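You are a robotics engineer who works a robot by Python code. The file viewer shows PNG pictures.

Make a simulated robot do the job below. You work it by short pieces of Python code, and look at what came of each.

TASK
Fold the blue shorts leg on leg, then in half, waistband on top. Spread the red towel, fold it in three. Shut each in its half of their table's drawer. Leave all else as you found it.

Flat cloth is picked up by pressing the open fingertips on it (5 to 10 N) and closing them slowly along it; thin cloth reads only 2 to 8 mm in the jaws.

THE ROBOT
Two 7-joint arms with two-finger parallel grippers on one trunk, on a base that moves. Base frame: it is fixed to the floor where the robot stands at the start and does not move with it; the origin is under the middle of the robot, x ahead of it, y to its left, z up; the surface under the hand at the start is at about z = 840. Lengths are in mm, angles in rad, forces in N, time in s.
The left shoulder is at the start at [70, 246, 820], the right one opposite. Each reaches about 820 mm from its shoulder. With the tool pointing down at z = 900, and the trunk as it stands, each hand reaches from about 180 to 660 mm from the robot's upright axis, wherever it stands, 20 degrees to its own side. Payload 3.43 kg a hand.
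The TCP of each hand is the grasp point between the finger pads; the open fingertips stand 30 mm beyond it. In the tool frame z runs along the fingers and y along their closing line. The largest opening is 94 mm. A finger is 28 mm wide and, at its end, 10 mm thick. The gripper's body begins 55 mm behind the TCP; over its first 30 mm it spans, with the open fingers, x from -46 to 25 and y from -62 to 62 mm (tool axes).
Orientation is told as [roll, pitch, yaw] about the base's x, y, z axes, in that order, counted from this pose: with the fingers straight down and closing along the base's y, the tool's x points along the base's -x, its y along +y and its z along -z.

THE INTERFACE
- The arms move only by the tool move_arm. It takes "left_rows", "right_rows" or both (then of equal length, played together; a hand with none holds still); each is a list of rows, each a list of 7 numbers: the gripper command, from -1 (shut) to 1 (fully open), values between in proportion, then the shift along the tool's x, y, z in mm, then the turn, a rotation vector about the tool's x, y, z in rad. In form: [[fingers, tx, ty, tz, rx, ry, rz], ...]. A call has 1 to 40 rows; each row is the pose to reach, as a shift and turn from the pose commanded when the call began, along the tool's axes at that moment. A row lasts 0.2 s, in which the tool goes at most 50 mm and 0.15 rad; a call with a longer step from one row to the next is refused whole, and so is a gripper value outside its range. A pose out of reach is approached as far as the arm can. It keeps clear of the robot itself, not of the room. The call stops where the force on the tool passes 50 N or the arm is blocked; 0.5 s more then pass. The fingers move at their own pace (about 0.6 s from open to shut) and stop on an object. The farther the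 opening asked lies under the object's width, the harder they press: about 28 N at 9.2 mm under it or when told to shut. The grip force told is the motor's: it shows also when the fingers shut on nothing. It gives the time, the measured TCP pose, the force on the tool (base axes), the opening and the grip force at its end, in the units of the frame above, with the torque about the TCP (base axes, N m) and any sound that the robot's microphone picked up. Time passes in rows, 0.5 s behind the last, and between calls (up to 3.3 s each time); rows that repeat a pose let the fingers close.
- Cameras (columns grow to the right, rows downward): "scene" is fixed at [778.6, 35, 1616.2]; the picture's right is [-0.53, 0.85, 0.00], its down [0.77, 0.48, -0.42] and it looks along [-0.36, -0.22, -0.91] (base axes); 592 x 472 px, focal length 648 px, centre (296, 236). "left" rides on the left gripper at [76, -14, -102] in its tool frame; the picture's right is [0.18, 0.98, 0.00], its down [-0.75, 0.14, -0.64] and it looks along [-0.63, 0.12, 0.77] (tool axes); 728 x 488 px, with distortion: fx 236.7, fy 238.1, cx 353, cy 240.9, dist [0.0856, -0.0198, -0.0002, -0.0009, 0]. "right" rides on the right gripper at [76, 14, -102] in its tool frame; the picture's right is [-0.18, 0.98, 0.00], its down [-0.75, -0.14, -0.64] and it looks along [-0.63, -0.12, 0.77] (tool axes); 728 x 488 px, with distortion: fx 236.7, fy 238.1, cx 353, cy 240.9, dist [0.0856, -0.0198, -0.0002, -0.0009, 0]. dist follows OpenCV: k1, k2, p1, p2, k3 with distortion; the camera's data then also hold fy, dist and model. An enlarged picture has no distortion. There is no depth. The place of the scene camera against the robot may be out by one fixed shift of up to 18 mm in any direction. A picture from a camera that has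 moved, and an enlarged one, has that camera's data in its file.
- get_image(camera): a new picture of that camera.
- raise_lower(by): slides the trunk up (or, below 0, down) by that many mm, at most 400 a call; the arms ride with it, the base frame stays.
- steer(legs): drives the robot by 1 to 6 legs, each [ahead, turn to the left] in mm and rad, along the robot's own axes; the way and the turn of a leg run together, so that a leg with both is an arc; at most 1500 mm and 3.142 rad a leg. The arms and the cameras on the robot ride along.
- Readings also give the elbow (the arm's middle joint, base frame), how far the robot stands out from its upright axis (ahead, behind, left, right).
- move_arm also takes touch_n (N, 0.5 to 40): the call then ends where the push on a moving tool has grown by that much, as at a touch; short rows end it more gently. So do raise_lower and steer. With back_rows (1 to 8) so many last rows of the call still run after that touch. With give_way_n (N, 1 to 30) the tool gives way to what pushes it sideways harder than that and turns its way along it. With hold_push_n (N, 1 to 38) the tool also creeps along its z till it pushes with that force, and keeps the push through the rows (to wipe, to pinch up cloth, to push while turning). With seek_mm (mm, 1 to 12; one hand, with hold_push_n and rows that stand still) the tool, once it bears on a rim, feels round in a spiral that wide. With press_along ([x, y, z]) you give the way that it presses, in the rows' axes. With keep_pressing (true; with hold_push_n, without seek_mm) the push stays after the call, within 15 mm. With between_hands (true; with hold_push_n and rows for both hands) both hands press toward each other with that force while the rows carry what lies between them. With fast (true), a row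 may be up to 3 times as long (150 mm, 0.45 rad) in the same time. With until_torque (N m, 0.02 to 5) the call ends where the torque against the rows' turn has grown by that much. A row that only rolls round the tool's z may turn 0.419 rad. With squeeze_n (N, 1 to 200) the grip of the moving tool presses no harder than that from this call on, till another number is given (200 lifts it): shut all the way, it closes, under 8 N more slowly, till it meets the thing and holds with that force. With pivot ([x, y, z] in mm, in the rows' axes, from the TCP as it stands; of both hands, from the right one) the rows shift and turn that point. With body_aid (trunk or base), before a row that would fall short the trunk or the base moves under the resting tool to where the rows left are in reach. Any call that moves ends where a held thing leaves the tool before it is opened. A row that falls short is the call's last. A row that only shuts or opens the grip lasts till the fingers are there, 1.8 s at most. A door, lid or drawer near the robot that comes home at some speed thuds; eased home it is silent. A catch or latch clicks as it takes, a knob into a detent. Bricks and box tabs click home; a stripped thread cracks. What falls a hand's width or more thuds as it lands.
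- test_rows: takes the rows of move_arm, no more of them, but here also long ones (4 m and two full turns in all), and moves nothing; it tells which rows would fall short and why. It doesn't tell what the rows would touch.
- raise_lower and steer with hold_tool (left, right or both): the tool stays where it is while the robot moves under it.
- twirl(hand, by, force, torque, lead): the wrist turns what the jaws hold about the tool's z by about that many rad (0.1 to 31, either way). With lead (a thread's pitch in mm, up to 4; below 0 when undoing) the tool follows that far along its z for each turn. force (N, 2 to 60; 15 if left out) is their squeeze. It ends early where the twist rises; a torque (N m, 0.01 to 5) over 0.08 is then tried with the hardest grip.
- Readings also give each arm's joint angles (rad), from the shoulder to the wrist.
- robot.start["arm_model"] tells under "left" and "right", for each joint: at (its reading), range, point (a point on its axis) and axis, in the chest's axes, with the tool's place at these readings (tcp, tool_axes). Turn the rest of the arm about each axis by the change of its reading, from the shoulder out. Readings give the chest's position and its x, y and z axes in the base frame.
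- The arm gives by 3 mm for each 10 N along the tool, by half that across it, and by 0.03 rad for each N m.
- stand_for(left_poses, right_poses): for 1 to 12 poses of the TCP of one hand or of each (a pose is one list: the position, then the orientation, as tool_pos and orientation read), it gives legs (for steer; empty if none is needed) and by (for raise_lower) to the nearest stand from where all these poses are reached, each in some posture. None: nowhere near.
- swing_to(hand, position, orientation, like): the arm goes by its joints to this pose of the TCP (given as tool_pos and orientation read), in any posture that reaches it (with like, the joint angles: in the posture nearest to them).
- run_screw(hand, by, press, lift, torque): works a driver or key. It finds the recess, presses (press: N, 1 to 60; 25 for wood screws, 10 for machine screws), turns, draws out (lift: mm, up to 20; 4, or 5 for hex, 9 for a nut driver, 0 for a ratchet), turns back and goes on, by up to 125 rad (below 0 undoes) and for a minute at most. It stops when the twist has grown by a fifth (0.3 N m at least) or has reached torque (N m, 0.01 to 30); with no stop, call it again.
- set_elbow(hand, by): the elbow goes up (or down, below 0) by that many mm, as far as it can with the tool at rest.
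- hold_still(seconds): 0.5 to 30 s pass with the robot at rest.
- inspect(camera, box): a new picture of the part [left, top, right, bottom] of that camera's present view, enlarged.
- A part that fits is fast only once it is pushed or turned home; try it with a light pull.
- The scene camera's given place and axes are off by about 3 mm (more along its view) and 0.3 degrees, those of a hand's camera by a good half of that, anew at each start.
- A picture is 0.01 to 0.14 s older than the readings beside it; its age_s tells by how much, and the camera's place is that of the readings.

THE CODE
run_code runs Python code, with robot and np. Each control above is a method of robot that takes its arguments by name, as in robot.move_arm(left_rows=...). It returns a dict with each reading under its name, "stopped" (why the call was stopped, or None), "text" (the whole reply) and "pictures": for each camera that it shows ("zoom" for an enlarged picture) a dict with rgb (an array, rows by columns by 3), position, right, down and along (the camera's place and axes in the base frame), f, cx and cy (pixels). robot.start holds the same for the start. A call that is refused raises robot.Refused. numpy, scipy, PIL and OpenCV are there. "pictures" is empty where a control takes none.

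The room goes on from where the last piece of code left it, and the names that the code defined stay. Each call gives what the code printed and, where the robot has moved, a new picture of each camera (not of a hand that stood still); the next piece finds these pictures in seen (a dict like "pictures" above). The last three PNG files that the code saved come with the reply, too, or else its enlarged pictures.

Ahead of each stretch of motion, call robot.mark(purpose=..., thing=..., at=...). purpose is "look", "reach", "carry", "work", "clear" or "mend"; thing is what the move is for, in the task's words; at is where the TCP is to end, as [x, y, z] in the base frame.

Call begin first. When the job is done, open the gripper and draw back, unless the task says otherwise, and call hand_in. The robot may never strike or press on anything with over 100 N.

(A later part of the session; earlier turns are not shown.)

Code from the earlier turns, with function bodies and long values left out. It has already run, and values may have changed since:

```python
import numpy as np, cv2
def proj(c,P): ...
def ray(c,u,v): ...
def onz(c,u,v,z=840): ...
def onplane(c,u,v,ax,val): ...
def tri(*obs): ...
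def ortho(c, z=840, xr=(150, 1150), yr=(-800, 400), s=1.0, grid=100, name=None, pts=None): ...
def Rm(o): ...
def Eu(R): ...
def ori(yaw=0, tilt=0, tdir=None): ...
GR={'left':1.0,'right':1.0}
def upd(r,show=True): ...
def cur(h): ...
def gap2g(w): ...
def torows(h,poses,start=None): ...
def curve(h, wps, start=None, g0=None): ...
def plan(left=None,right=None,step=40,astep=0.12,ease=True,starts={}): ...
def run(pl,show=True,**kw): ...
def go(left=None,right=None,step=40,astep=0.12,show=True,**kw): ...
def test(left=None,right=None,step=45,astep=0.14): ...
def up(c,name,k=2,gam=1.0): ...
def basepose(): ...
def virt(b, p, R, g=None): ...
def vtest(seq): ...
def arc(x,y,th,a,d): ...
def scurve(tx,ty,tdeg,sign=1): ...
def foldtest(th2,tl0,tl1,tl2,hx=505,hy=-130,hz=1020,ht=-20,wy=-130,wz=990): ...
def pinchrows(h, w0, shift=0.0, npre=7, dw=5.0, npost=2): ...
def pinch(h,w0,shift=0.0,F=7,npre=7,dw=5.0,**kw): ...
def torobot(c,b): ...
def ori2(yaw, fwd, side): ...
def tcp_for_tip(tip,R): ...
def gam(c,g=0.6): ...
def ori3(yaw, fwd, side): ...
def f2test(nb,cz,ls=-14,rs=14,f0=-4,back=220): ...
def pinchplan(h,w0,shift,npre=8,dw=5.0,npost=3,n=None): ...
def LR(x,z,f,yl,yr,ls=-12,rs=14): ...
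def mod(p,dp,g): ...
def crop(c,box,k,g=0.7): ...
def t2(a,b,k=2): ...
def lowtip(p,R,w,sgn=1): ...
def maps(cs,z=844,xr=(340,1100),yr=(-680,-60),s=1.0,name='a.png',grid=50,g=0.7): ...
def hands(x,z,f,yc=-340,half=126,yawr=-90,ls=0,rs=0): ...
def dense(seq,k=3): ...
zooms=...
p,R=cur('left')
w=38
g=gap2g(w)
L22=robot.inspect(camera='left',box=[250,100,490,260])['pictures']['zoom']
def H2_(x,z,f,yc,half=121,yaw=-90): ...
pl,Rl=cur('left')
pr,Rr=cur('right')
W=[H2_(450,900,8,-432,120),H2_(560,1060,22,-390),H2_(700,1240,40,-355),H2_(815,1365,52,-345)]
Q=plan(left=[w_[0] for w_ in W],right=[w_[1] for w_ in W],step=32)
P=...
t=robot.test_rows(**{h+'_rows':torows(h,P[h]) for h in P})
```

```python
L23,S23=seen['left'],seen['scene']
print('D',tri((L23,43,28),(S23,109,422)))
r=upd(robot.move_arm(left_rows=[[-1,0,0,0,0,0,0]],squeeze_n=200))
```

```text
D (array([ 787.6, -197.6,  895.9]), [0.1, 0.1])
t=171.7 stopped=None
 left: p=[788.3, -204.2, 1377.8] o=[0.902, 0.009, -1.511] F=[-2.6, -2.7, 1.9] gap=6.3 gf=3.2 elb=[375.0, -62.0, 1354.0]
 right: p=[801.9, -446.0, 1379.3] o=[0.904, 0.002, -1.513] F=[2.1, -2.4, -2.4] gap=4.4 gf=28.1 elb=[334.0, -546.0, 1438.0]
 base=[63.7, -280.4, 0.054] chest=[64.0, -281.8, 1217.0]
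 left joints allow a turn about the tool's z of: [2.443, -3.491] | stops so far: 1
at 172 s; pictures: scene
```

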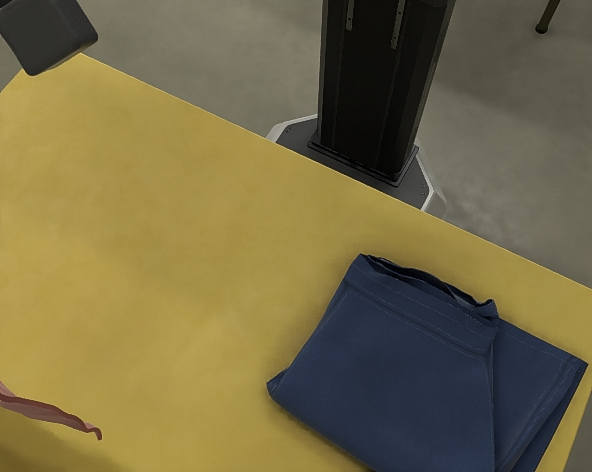

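```python
b=basepose(); a=np.radians(b[2]); s0=tuple(b[:3]); s2=(b[0]+150*np.cos(a),b[1]+150*np.sin(a),b[2])
yc=-343
Wa=[H2_(992,1330,56,yc,120),H2_(985,1305,55,yc,120),H2_(958,1285,54,yc,120),H2_(935,1242,52,yc,120)]
Wb=[H2_(680,1140,38,yc,120),H2_(575,1040,27,yc,120),H2_(492,940,20,yc,120),H2_(452,856,18,yc,120)]
t=vtest(dense([(s2,w_[0][:2],w_[1][:2]) for w_ in Wa],1)+dense([(s0,w_[0][:2],w_[1][:2]) for w_ in [H2_(785,1242,52,yc,120)]+Wb],3))
if 'every row' in t['text']:
    robot.mark(purpose='work',thing="red towel",at=[float(x) for x in Wa[-1][0][0]])
    r=upd(robot.steer(legs=[[150,0]]))
    if not r['stopped']:
        r=go(left=[w_[0] for w_ in Wa],right=[w_[1] for w_ in Wa],step=14)
```

```text
every row is in reach
t=174.7 stopped=None
 left: p=[939.8, -193.7, 1376.8] o=[0.899, 0.005, -1.508] F=[-2.5, -1.8, 2.3] gap=6.3 gf=3.5 elb=[524.0, -54.0, 1354.0]
 right: p=[953.5, -436.4, 1377.7] o=[0.902, 0.002, -1.511] F=[2.2, -2.6, -1.7] gap=4.4 gf=27.7 elb=[484.0, -537.0, 1438.0]
 base=[214.8, -272.0, 0.053] chest=[214.8, -273.7, 1216.9]
 stops so far: 1
t=177.7 stopped=None
 left: p=[902.1, -194.1, 1261.5] o=[0.911, -0.003, -1.511] F=[-2.8, -2.0, 1.7] gap=6.3 gf=3.3 elb=[527.0, 43.0, 1333.0]
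 right: p=[916.1, -433.9, 1261.4] o=[0.911, 0.0, -1.51] F=[3.5, -2.7, -1.2] gap=4.4 gf=27.6 elb=[452.0, -530.0, 1462.0]
 base=[214.7, -272.0, 0.053] chest=[212.8, -273.6, 1216.5]
 left joints allow a turn about the tool's z of: [2.793, -2.967] | right joints allow a turn about the tool's z of: [1.571, -5.76] | stops so far: 1
at 178 s; pictures: scene, right, left
```

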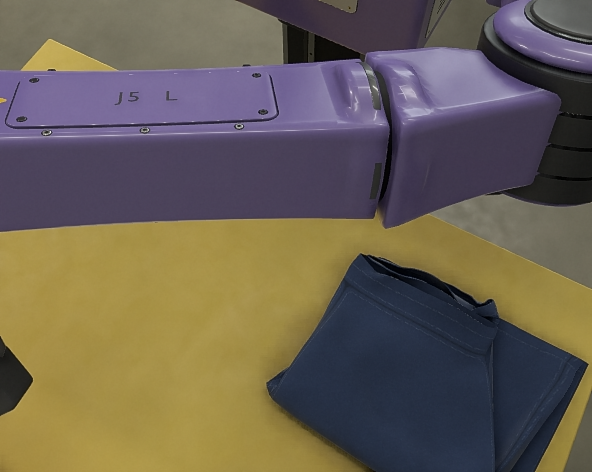

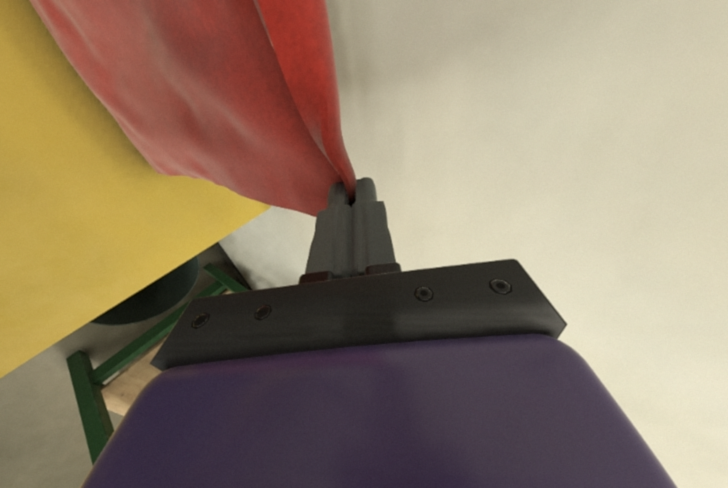

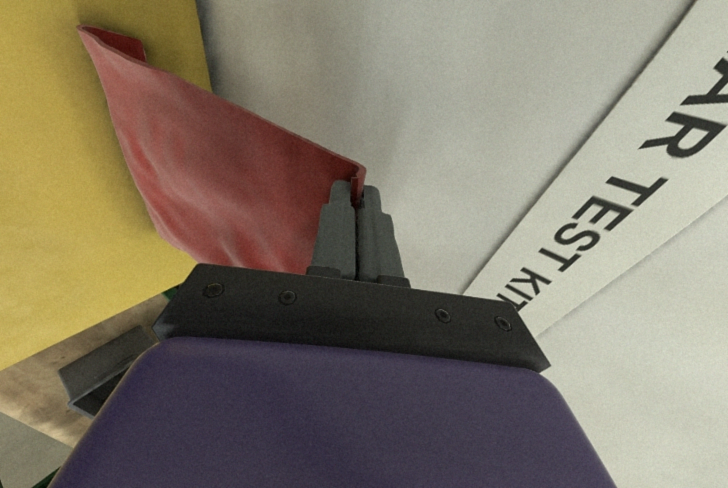

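```python
print('D',onz(seen['left'],143,42,845).round())
robot.mark(purpose='work',thing="red towel",at=[float(x) for x in Wb[-1][0][0]])
r=upd(robot.steer(legs=[[-150,0]]))
Lw=[w_[0] for w_ in Wb];Rw=[w_[1] for w_ in Wb]
t=test(left=Lw,right=Rw,step=25)
if not r['stopped'] and 'every row' in t['text']:
    r=go(left=Lw,right=Rw,step=26)
```

```text
D [ 981. -181.  845.]
t=179.3 stopped=None
 left: p=[755.8, -200.4, 1259.9] o=[0.909, -0.002, -1.508] F=[-2.7, -2.2, 1.9] gap=6.3 gf=3.5 elb=[378.0, 35.0, 1333.0]
 right: p=[770.8, -440.2, 1259.9] o=[0.909, 0.0, -1.506] F=[3.5, -2.7, -0.5] gap=4.4 gf=27.5 elb=[305.0, -538.0, 1461.0]
 base=[65.4, -282.7, 0.06] chest=[66.7, -282.1, 1216.4]
 stops so far: 1
21 rows: every row is in reach
t=185.7 stopped=None
 left: p=[433.6, -222.9, 885.9] o=[0.318, 0.0, -1.508] F=[-1.8, -3.2, 5.1] gap=6.3 gf=3.3 elb=[393.0, 68.0, 1226.0]
 right: p=[448.3, -461.4, 885.0] o=[0.321, 0.0, -1.511] F=[3.3, -2.1, 1.1] gap=4.4 gf=28.2 elb=[366.0, -467.0, 1400.1]
 base=[65.4, -282.7, 0.06] chest=[64.1, -282.2, 1215.9]
 left joints allow a turn about the tool's z of: [3.84, -2.269] | right joints allow a turn about the tool's z of: [3.491, -0.698] | stops so far: 1
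at 186 s; pictures: scene, right, left
```

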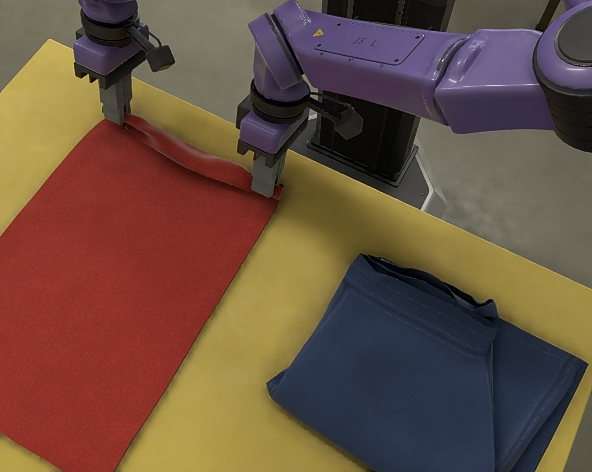

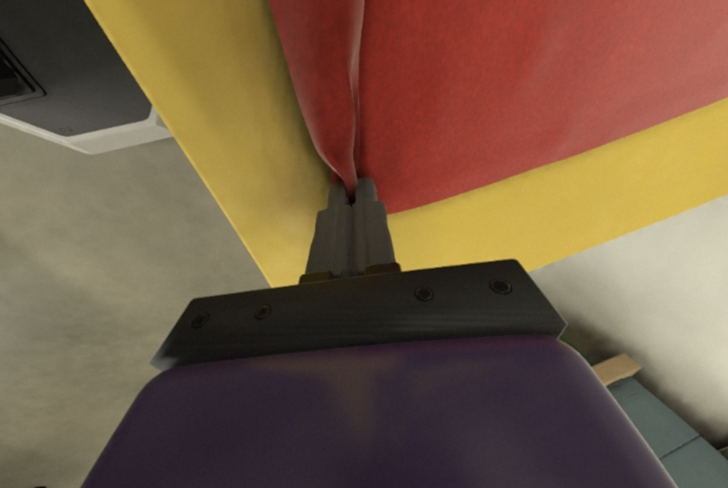

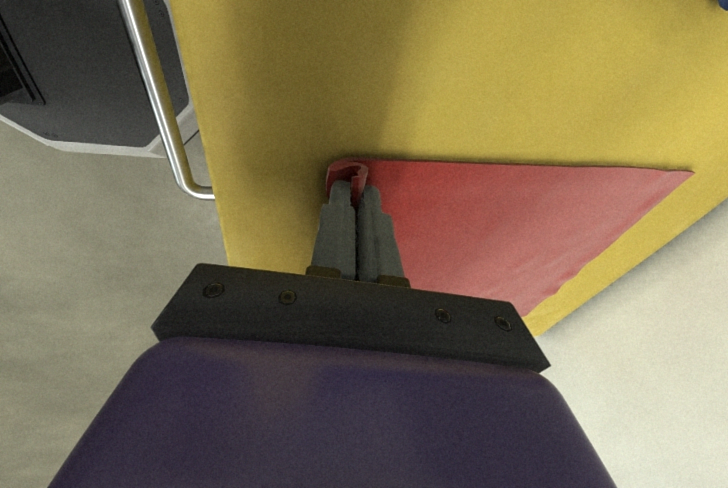

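```python
L24,R24,S24=seen['left'],seen['right'],seen['scene']
print('D',onz(L24,695,172,844).round(),'curl',onz(L24,327,170,852).round())
maps([L24,R24,S24],xr=(340,1000),yr=(-560,-120),s=1.3,z=845)
z=robot.inspect(camera='left',box=[290,130,430,224]); up(z['pictures']['zoom'],'b.png',1,0.7)
```

```text
D [ 859. -175.  844.] curl [ 424. -206.  852.]
at 186 s; pictures: a.png, b.png
```

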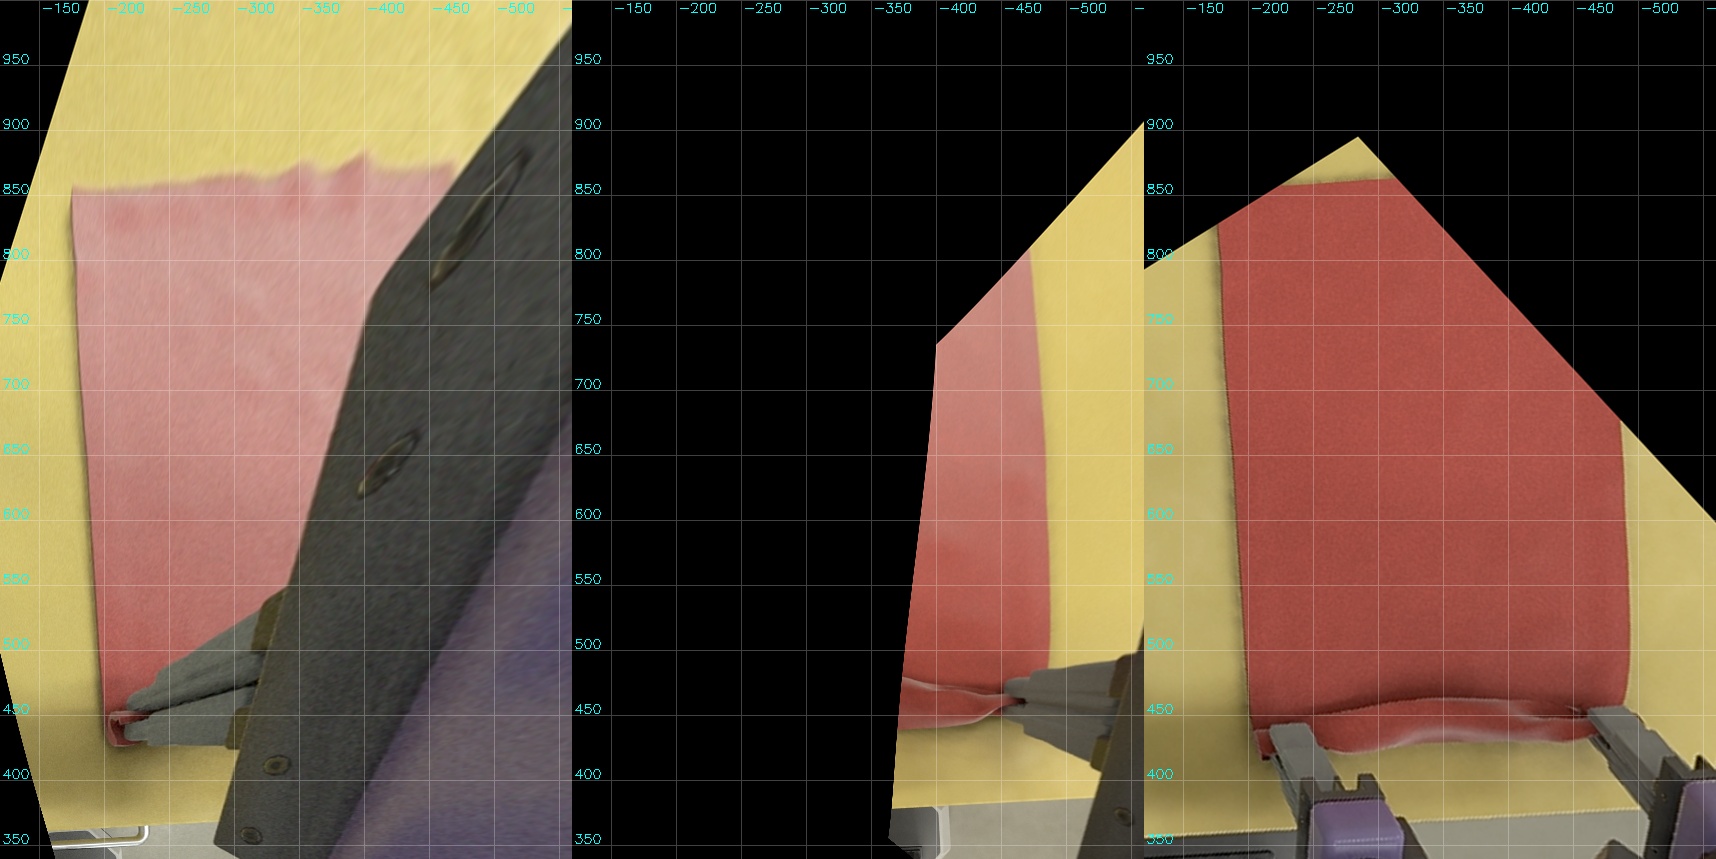

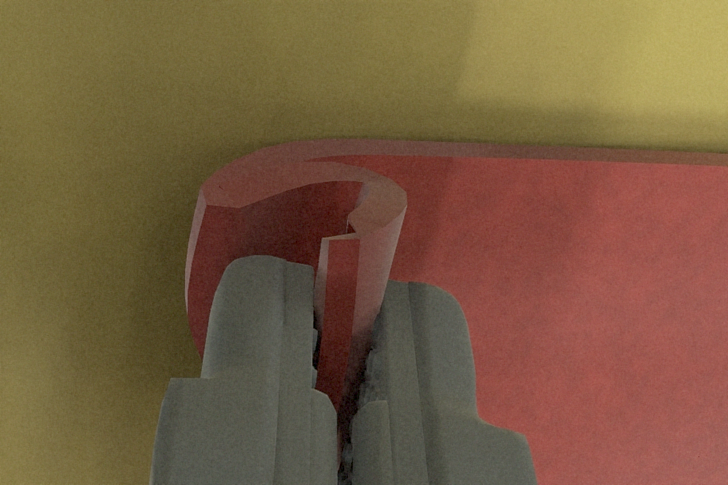

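```python
g40=gap2g(40)
seqs=[(447,866,16,-1),(436,872,14,-1),(425,868,12,-1),(418,858,10,-1),(416,854,9,-1),(415,855,8,gap2g(20)),(413,858,7,g40),(408,868,5,g40),(403,884,3,g40),(401,900,2,g40)]
P={'left':[],'right':[]}
for x,zz,f,g in seqs:
    a=H2_(x,zz,f,-344,121); P['left'].append((a[0][0],a[0][1],g));P['right'].append((a[1][0],a[1][1],g))
t=robot.test_rows(**{h+'_rows':torows(h,P[h]) for h in P});print(t['text'])
if 'every row' in t['text']:
    robot.mark(purpose='work',thing="red towel",at=[float(x) for x in P['left'][4][0]])
    r=run(P)
    L25=robot.get_image(camera='left')['pictures']['left']; R25=robot.get_image(camera='right')['pictures']['right']; S25=robot.get_image(camera='scene')['pictures']['scene']
    maps([L25,R25,S25],xr=(320,940),yr=(-560,-120),s=1.4,z=845)
```

```text
every row is in reach
t=188.3 stopped=None
 left: p=[393.4, -224.9, 929.8] o=[0.035, -0.002, -1.517] F=[-0.9, -3.3, 1.1] gap=39.7 gf=0.1 elb=[384.0, 85.0, 1249.0]
 right: p=[407.0, -466.2, 929.6] o=[0.035, 0.002, -1.51] F=[4.3, -1.7, -0.4] gap=40.5 gf=0.0 elb=[323.0, -478.0, 1446.0]
 base=[65.4, -282.7, 0.06] chest=[64.3, -282.2, 1217.9]
 left joints allow a turn about the tool's z of: [3.665, -3.142] | right joints allow a turn about the tool's z of: [1.745, -6.283] | stops so far: 1
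at 188 s; pictures: scene, right, left, a.png
```

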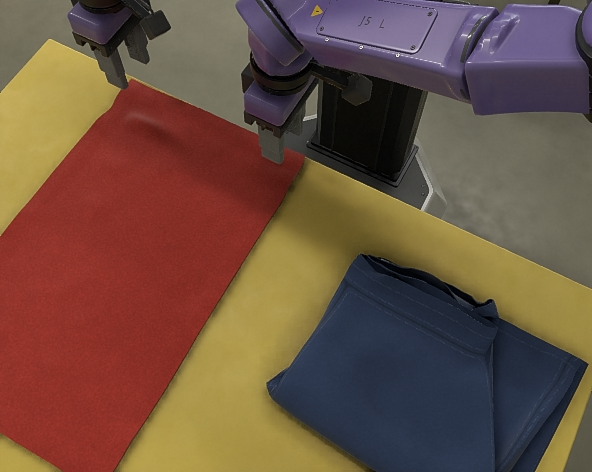

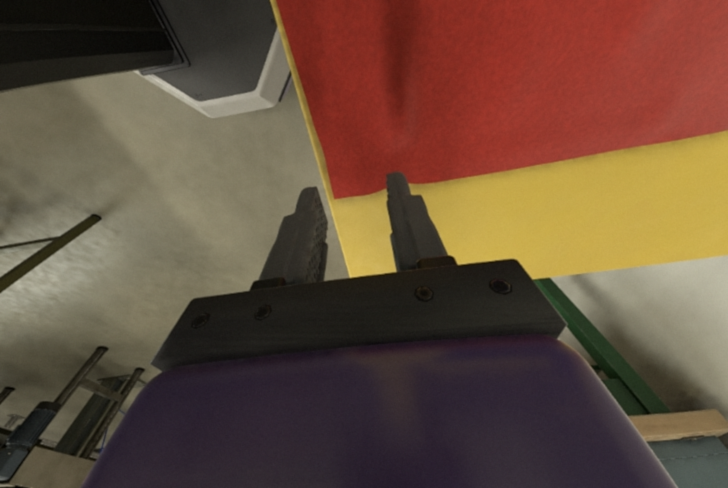

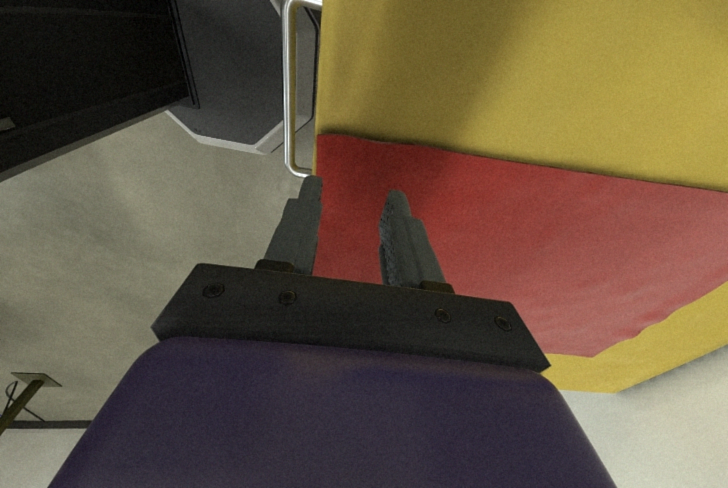

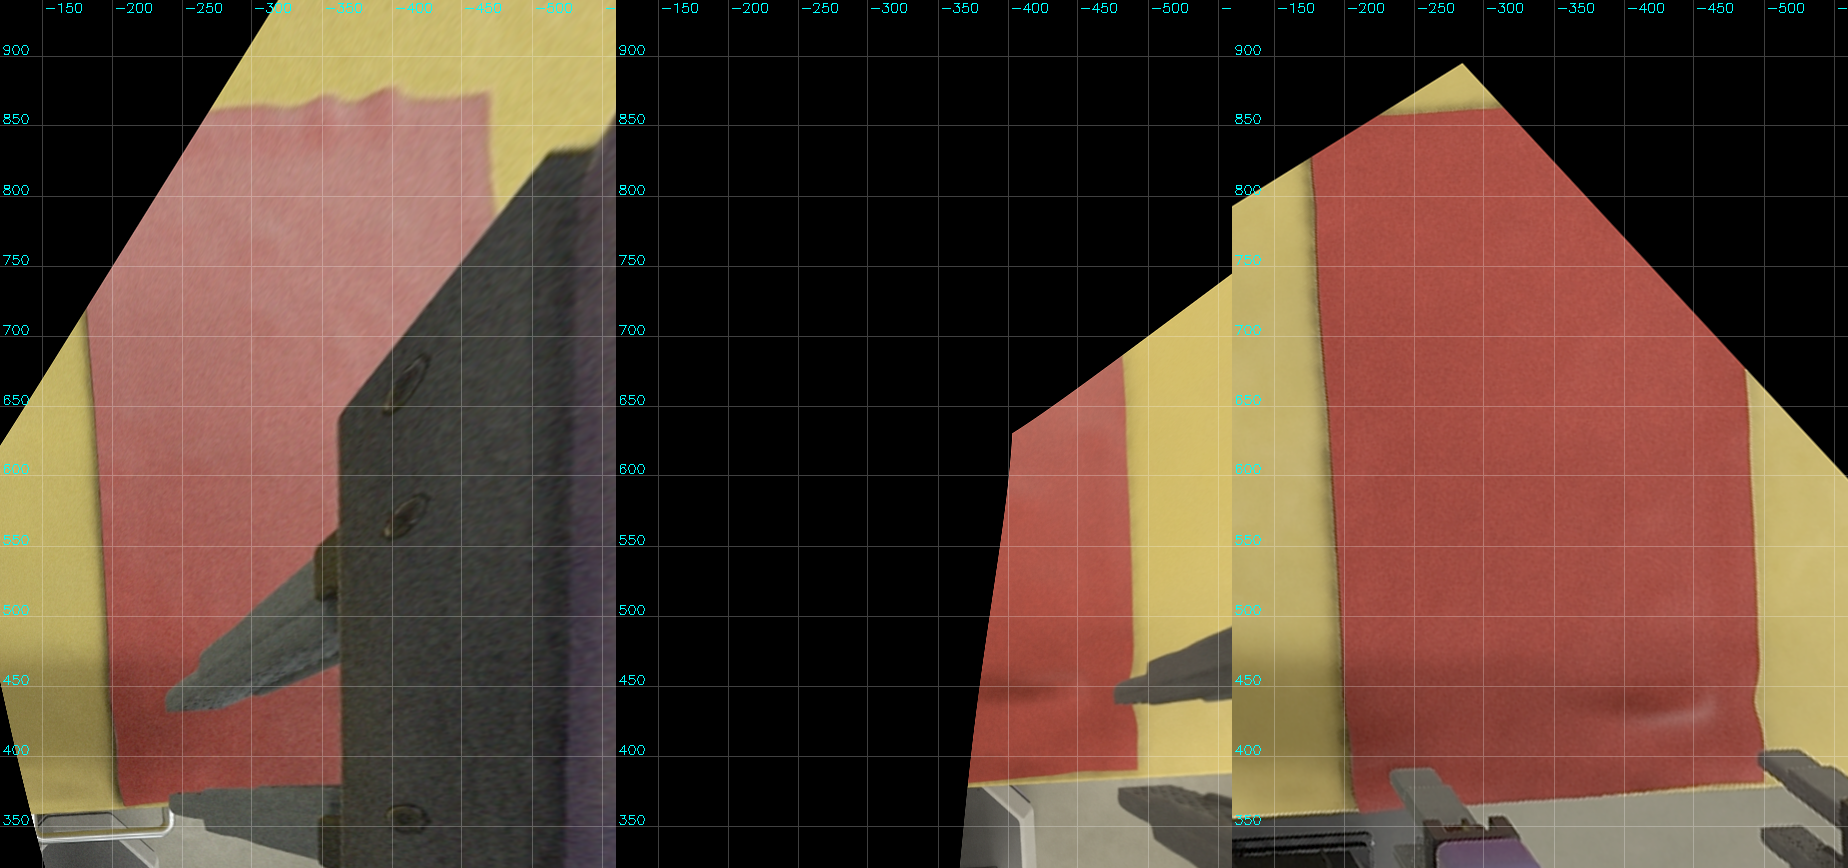

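```python
print('C',onz(L25,317,135,844).round(),onz(L25,317,175,844).round(),'B',onz(R25,334,199,844).round(),onz(R25,322,160,844).round(),'table',onz(R25,316,160,840).round(),onz(L25,314,160,840).round())
Rl,Rr=ori3(-89,2.5,0),ori3(-89,2.5,0); w=38; g=gap2g(w)
Lw=[(tcp_for_tip([382,-227,872],Rl),Rl,g),(tcp_for_tip([381,-227,852],Rl),Rl,g)]
Rw=[(tcp_for_tip([405,-470,872],Rr),Rr,g),(tcp_for_tip([404,-470,852],Rr),Rr,g)]
t=test(left=Lw+[(tcp_for_tip([381,-227,841],Rl),Rl,g)],right=Rw+[(tcp_for_tip([404,-470,841],Rr),Rr,g)],step=20)
if 'every row' in t['text']:
    robot.mark(purpose='reach',thing="red towel's near edge",at=[396,-226,873])
    r=go(left=Lw,right=Rw,step=20)
    if not r['stopped']:
        r=upd(robot.move_arm(left_rows=pinchplan('left',w,[15,1,0],npre=6,npost=2),right_rows=pinchplan('right',w,[15,1,0],npre=6,npost=2),hold_push_n=8.5)); GR['left']=GR['right']=-1.0
    zooms()
```

```text
C [ 365. -209.  844.] [ 369. -240.  844.] B [ 390. -493.  844.] [ 387. -458.  844.] table [ 382. -459.  840.] [ 365. -230.  840.]
5 rows: every row is in reach
t=189.7 stopped=None
 left: p=[379.4, -226.2, 881.9] o=[0.044, 0.004, -1.497] F=[-0.7, -3.3, 1.8] gap=39.0 gf=0.1 elb=[391.0, 73.0, 1220.0]
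 right: p=[402.8, -470.5, 882.5] o=[0.035, 0.002, -1.501] F=[3.4, -0.5, 0.7] gap=38.8 gf=0.0 elb=[364.0, -478.0, 1407.0]
 base=[65.4, -282.7, 0.06] chest=[64.1, -282.1, 1215.6]
 left joints allow a turn about the tool's z of: [3.665, -2.443] | right joints allow a turn about the tool's z of: [3.665, -3.142] | stops so far: 1
t=197.6 stopped=None
 left: p=[393.7, -225.5, 873.3] o=[0.045, 0.002, -1.494] F=[-3.1, -2.9, 8.1] gap=6.3 gf=3.4 elb=[392.0, 72.0, 1216.0]
 right: p=[416.5, -469.1, 872.9] o=[0.045, -0.002, -1.494] F=[1.6, -1.0, 8.5] gap=8.6 gf=5.0 elb=[372.0, -476.0, 1396.0]
 base=[65.4, -282.7, 0.06] chest=[62.6, -281.7, 1215.6]
 left joints allow a turn about the tool's z of: [3.491, -2.443] | right joints allow a turn about the tool's z of: [3.665, -3.491] | stops so far: 1
at 198 s; pictures: scene, right, left, a.png
```

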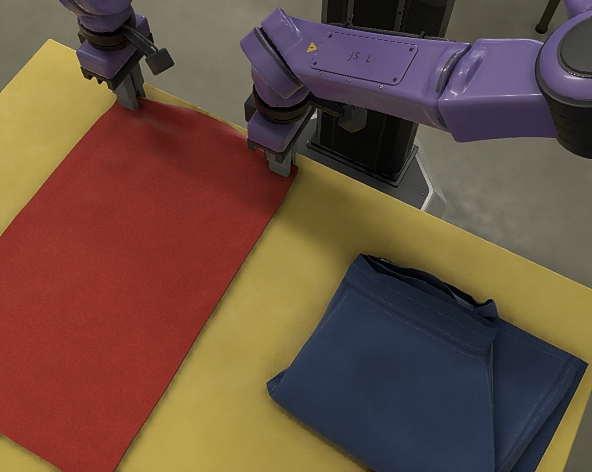

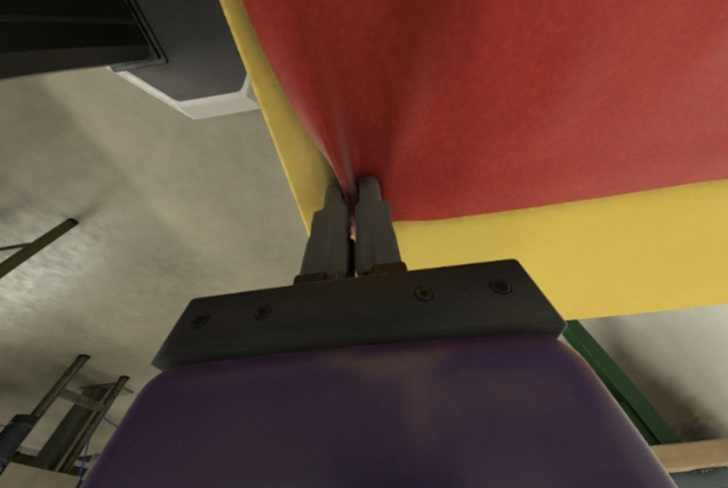

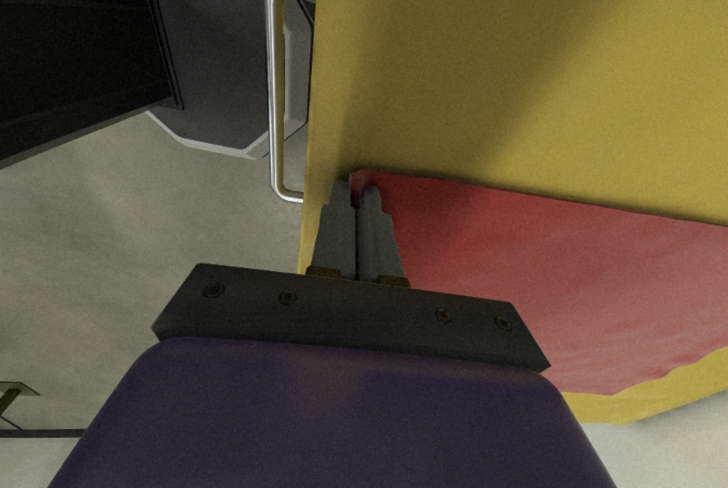

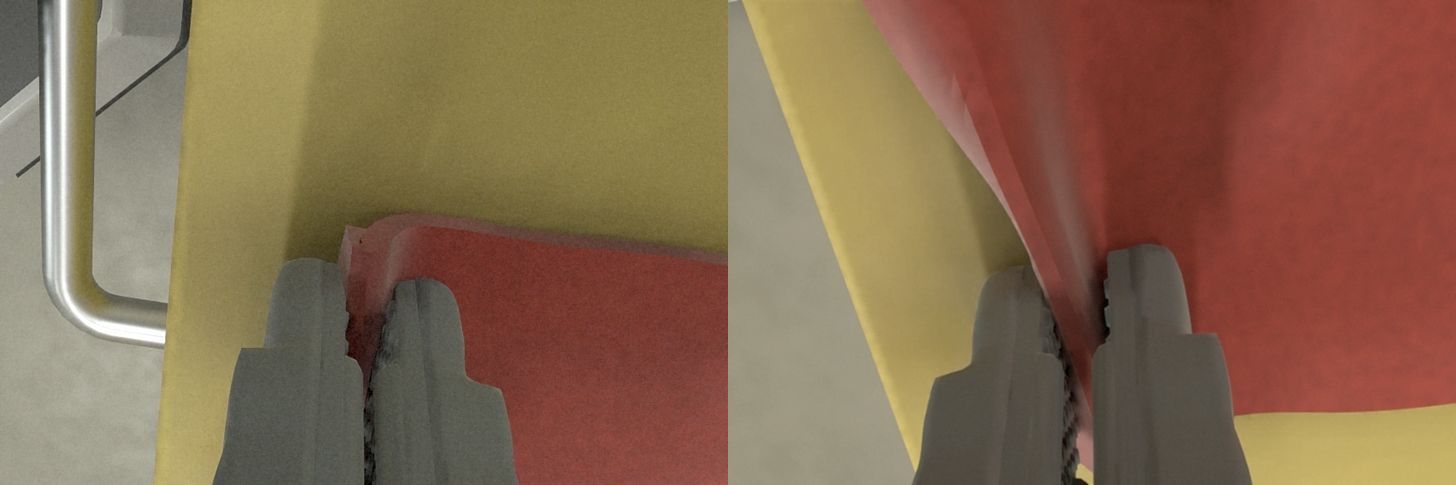

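```python
yc=-347
pl,Rl=cur('left');pr,Rr=cur('right')
W=[H2_(416,875,2,yc,121.5),H2_(442,916,-3,yc,121.5)]
Q=plan(left=[w_[0] for w_ in W],right=[w_[1] for w_ in W],step=18)
P={'left':[(pl,Rl,-1),(pl+[0,0,1],Rl,-1),(pl+[0,0,4],Rl,-1)]+Q['left'],'right':[(pr,Rr,-1),(pr+[0,0,1],Rr,-1),(pr+[0,0,4],Rr,-1)]+Q['right']}
t=robot.test_rows(**{h+'_rows':torows(h,P[h]) for h in P});print(t['text'])
if 'every row' in t['text']:
    robot.mark(purpose='work',thing="red towel",at=[665,-211,885])
    r=run(P)
    if not r['stopped'] and min(r['left_finger_gap'],r['right_finger_gap'])>1.5:
        r=upd(robot.steer(legs=[[150,0]]))
        W=[H2_(632,897,-15,yc,121.5),H2_(660,864,-24,yc,121.5)]
        Lw=[w_[0] for w_ in W];Rw=[w_[1] for w_ in W]
        t=test(left=Lw,right=Rw,step=16)
        if not r['stopped'] and 'every row' in t['text']: r=go(left=Lw,right=Rw,step=16,astep=0.08)
        L26=robot.get_image(camera='left')['pictures']['left']; R26=robot.get_image(camera='right')['pictures']['right']; S26=robot.get_image(camera='scene')['pictures']['scene']
        maps([L26,R26,S26],xr=(440,940),yr=(-560,-120),s=1.4,z=848)
```

```text
every row is in reach
t=200.1 stopped=None
 left: p=[437.7, -224.6, 942.7] o=[-0.051, -0.002, -1.51] F=[-1.7, -4.2, 1.2] gap=6.3 gf=4.3 elb=[384.0, 84.0, 1252.0]
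 right: p=[453.1, -467.7, 943.3] o=[-0.056, -0.003, -1.51] F=[4.1, -1.2, -0.2] gap=4.6 gf=27.2 elb=[327.0, -475.0, 1440.0]
 base=[65.4, -282.7, 0.06] chest=[64.5, -282.2, 1215.0]
 left joints allow a turn about the tool's z of: [3.491, -3.665] | right joints allow a turn about the tool's z of: [0.873, -6.109] | stops so far: 1
t=202.4 stopped=None
 left: p=[589.6, -214.8, 942.3] o=[-0.054, -0.002, -1.508] F=[-1.5, -3.6, 0.7] gap=6.3 gf=4.1 elb=[535.0, 93.0, 1252.0]
 right: p=[605.0, -457.7, 943.1] o=[-0.056, -0.003, -1.508] F=[3.3, -1.1, 0.2] gap=4.6 gf=27.3 elb=[479.0, -466.0, 1440.0]
 base=[218.8, -269.5, 0.06] chest=[216.1, -273.1, 1215.0]
 stops so far: 1
7 rows: every row is in reach
t=204.4 stopped=None
 left: p=[664.4, -211.3, 891.2] o=[-0.419, -0.005, -1.512] F=[-0.3, -4.4, 0.9] gap=6.1 gf=4.2 elb=[553.0, 43.0, 1188.0]
 right: p=[679.2, -454.0, 891.6] o=[-0.417, 0.0, -1.51] F=[4.3, -0.5, -0.1] gap=4.4 gf=26.9 elb=[561.0, -468.0, 1338.0]
 base=[218.8, -269.5, 0.06] chest=[215.9, -273.0, 1214.7]
 left joints allow a turn about the tool's z of: [3.491, -3.84] | right joints allow a turn about the tool's z of: [1.222, -5.934] | stops so far: 1
at 204 s; pictures: scene, right, left, a.png
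```

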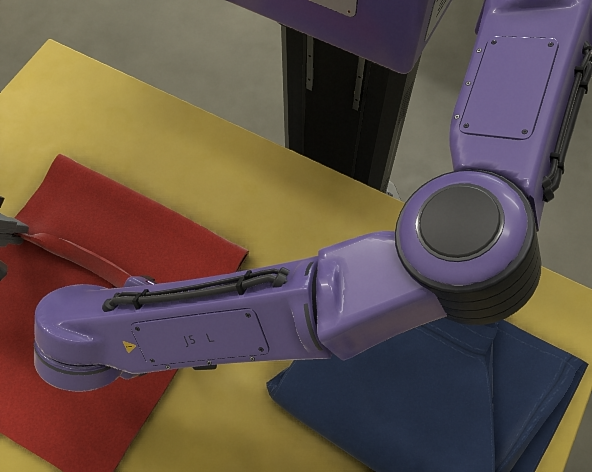

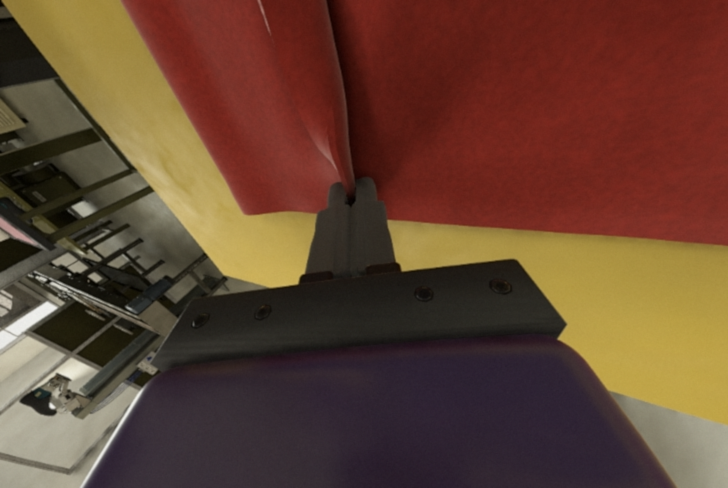

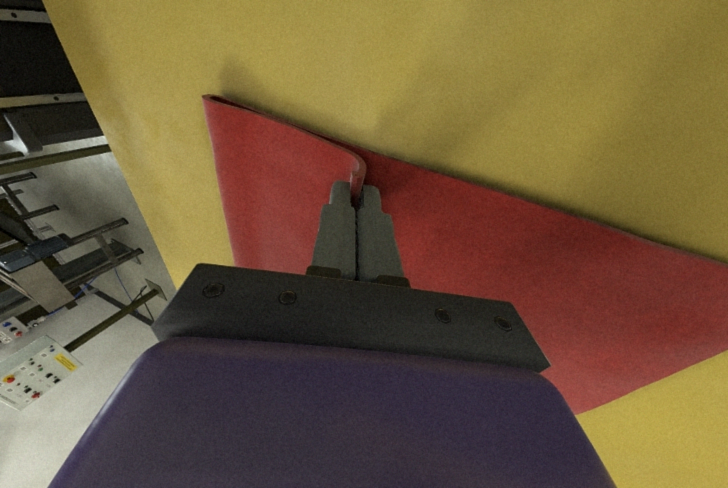

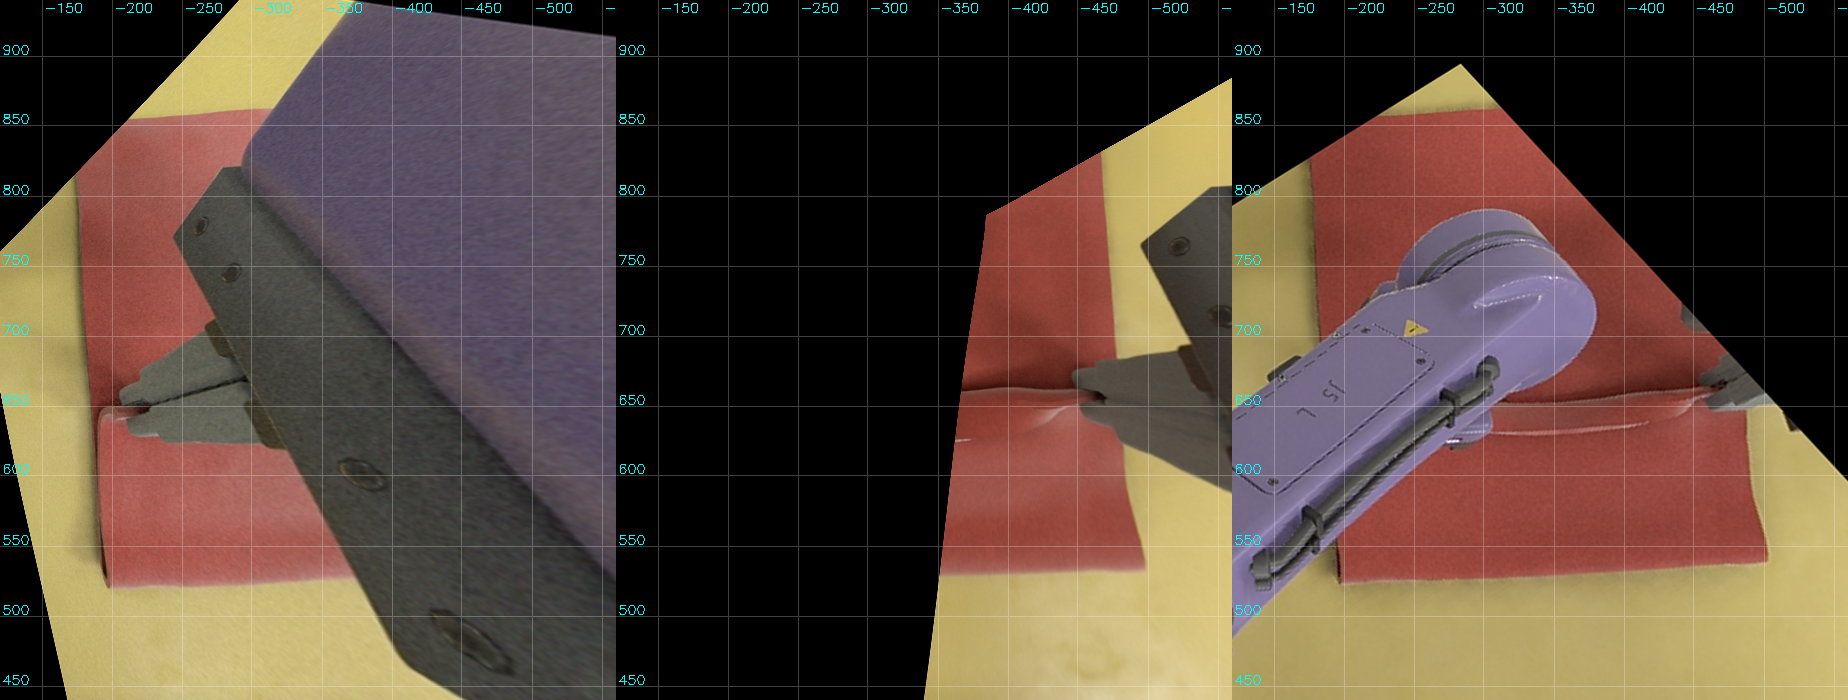

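```python
seqs=[(663,858,-26,-1),(664,859,-26,gap2g(18)),(668,862,-24,gap2g(34)),(680,864,-20,g),(700,868,-15,g),(728,880,-10,g),(765,895,-5,g),(805,902,-3,g),(835,900,-2,g),(846,895,-2,g)]
P={'left':[],'right':[]}
for x,zz,f,gg in seqs:
    a=H2_(x,zz,f,-347,121.5 if x<700 else 125); P['left'].append((a[0][0],a[0][1],gg));P['right'].append((a[1][0],a[1][1],gg))
t=robot.test_rows(**{h+'_rows':torows(h,P[h]) for h in P});print(t['text'])
if 'every row' in t['text']:
    robot.mark(purpose='reach',thing="red towel's far edge",at=[float(x) for x in P['left'][-1][0]])
    r=run(P)
    L27=robot.get_image(camera='left')['pictures']['left']; R27=robot.get_image(camera='right')['pictures']['right']; S27=robot.get_image(camera='scene')['pictures']['scene']
    maps([L27,R27,S27],xr=(480,940),yr=(-560,-120),s=1.4,z=845)
```

```text
every row is in reach
t=206.9 stopped=None
 left: p=[839.9, -197.2, 925.0] o=[-0.035, 0.007, -1.511] F=[-1.5, -3.6, 1.9] gap=37.6 gf=0.0 elb=[560.0, -38.0, 1187.0]
 right: p=[854.7, -447.4, 924.4] o=[-0.044, -0.002, -1.511] F=[3.2, -1.0, 0.0] gap=38.2 gf=0.2 elb=[578.0, -472.0, 1291.0]
 base=[218.8, -269.5, 0.06] chest=[216.0, -273.0, 1214.4]
 left joints allow a turn about the tool's z of: [2.618, -3.665] | right joints allow a turn about the tool's z of: [1.222, -5.585] | stops so far: 1
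at 207 s; pictures: scene, right, left, a.png
```

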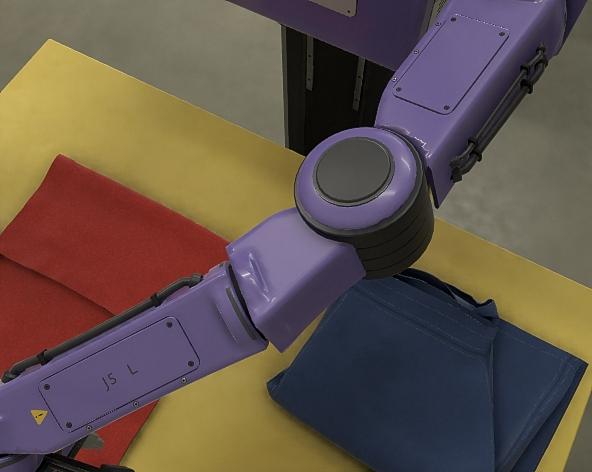

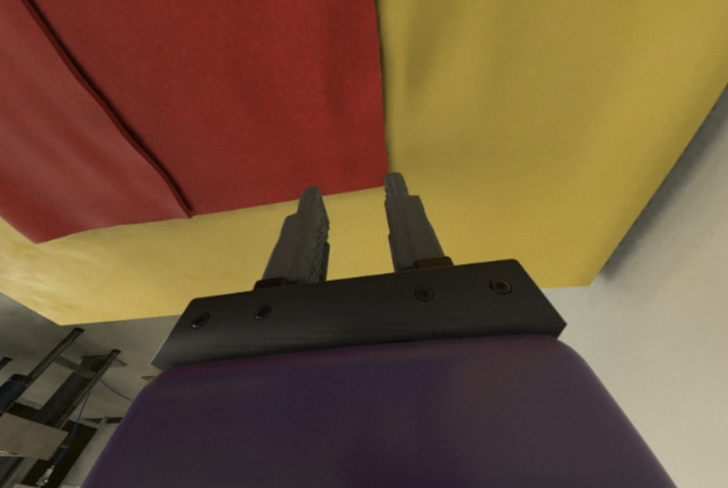

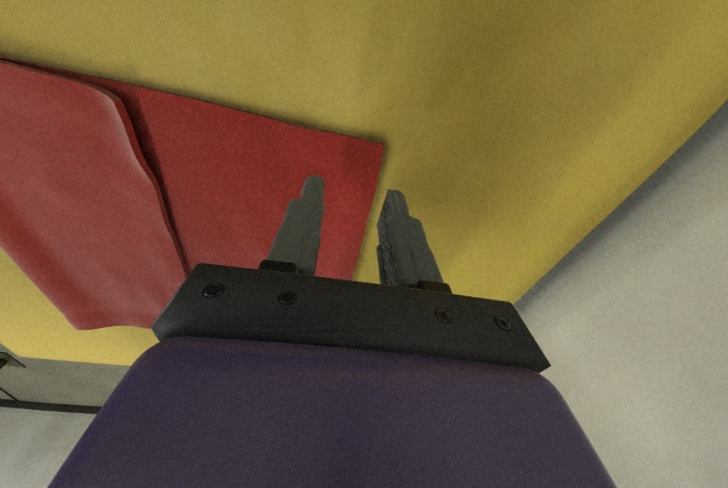

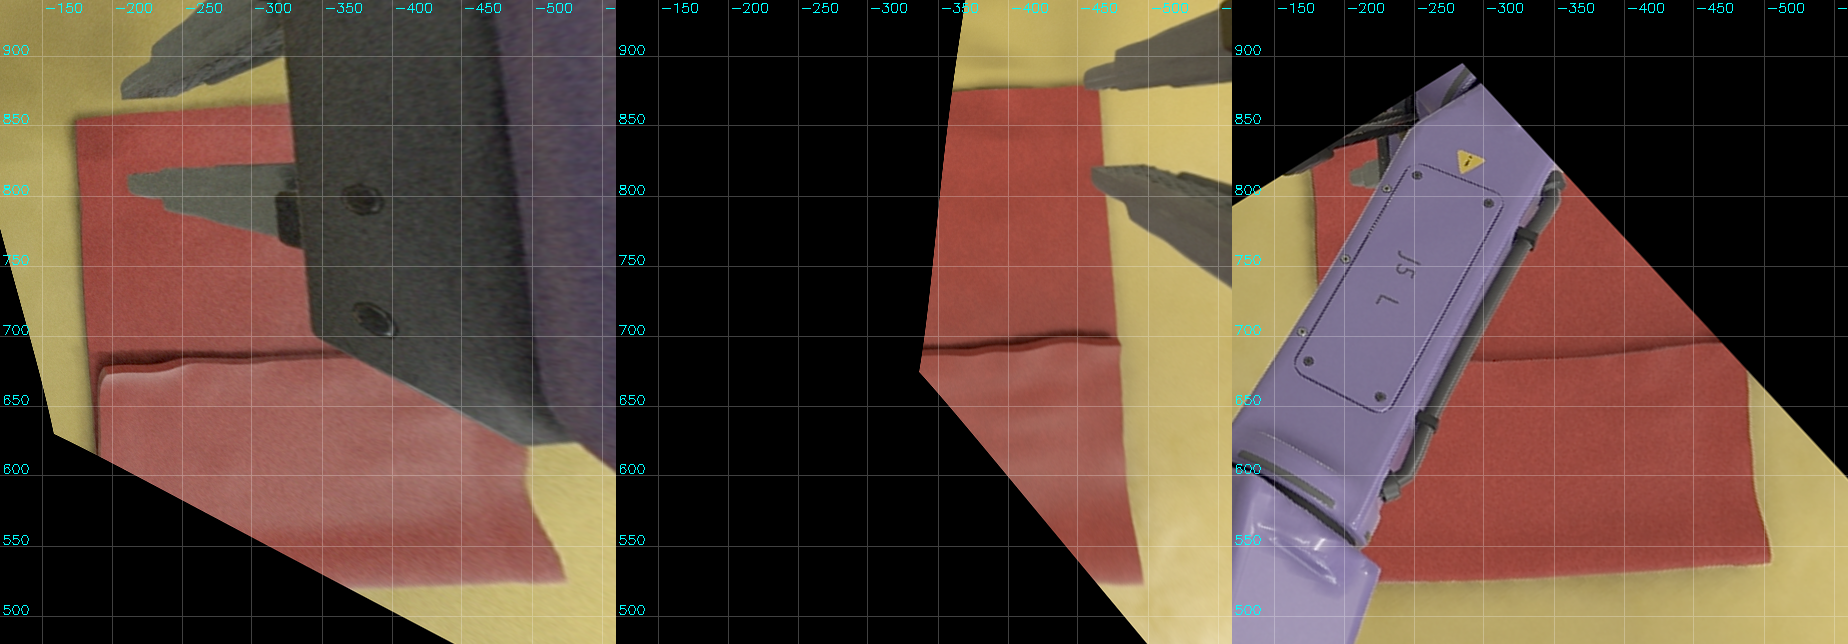

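```python
Rl,Rr=ori3(-90,-2.5,0),ori3(-90,-2.5,0); w=38; g=gap2g(w)
Lw=[(tcp_for_tip([842,-196,852],Rl),Rl,g)];Rw=[(tcp_for_tip([863,-443,852],Rr),Rr,g)]
t=test(left=Lw+[(tcp_for_tip([842,-196,841],Rl),Rl,g)],right=Rw+[(tcp_for_tip([863,-443,841],Rr),Rr,g)],step=20)
if 'every row' in t['text']:
    robot.mark(purpose='reach',thing="red towel's far edge",at=[828,-197,873])
    r=go(left=Lw,right=Rw,step=18)
    if not r['stopped']:
        r=upd(robot.move_arm(left_rows=pinchplan('left',w,[-15,-1,0],npre=6,npost=1),right_rows=pinchplan('right',w,[-15,-1,0],npre=6,npost=1),hold_push_n=8.5)); GR['left']=GR['right']=-1.0
    zooms()
```

```text
4 rows: every row is in reach
t=208.3 stopped=None
 left: p=[843.6, -196.3, 882.3] o=[-0.042, 0.002, -1.51] F=[-1.2, -3.5, 2.1] gap=37.6 gf=0.1 elb=[553.0, -68.0, 1158.0]
 right: p=[865.0, -442.9, 882.1] o=[-0.037, 0.002, -1.511] F=[3.4, -1.4, 0.2] gap=38.2 gf=0.1 elb=[587.0, -472.0, 1247.0]
 base=[218.8, -269.5, 0.06] chest=[216.2, -273.2, 1214.4]
 left joints allow a turn about the tool's z of: [2.443, -3.665] | right joints allow a turn about the tool's z of: [1.222, -5.411] | stops so far: 1
t=216.1 stopped=None
 left: p=[827.6, -196.7, 873.2] o=[-0.035, -0.005, -1.506] F=[0.5, -4.0, 8.3] gap=6.5 gf=3.8 elb=[557.0, -38.0, 1165.0]
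 right: p=[849.5, -443.3, 873.2] o=[-0.03, -0.002, -1.511] F=[5.5, -0.3, 8.2] gap=6.5 gf=3.8 elb=[585.0, -469.0, 1258.0]
 base=[218.8, -269.5, 0.06] chest=[214.5, -272.8, 1214.4]
 left joints allow a turn about the tool's z of: [2.618, -3.665] | right joints allow a turn about the tool's z of: [1.222, -5.411] | stops so far: 1
at 216 s; pictures: scene, right, left, a.png
```

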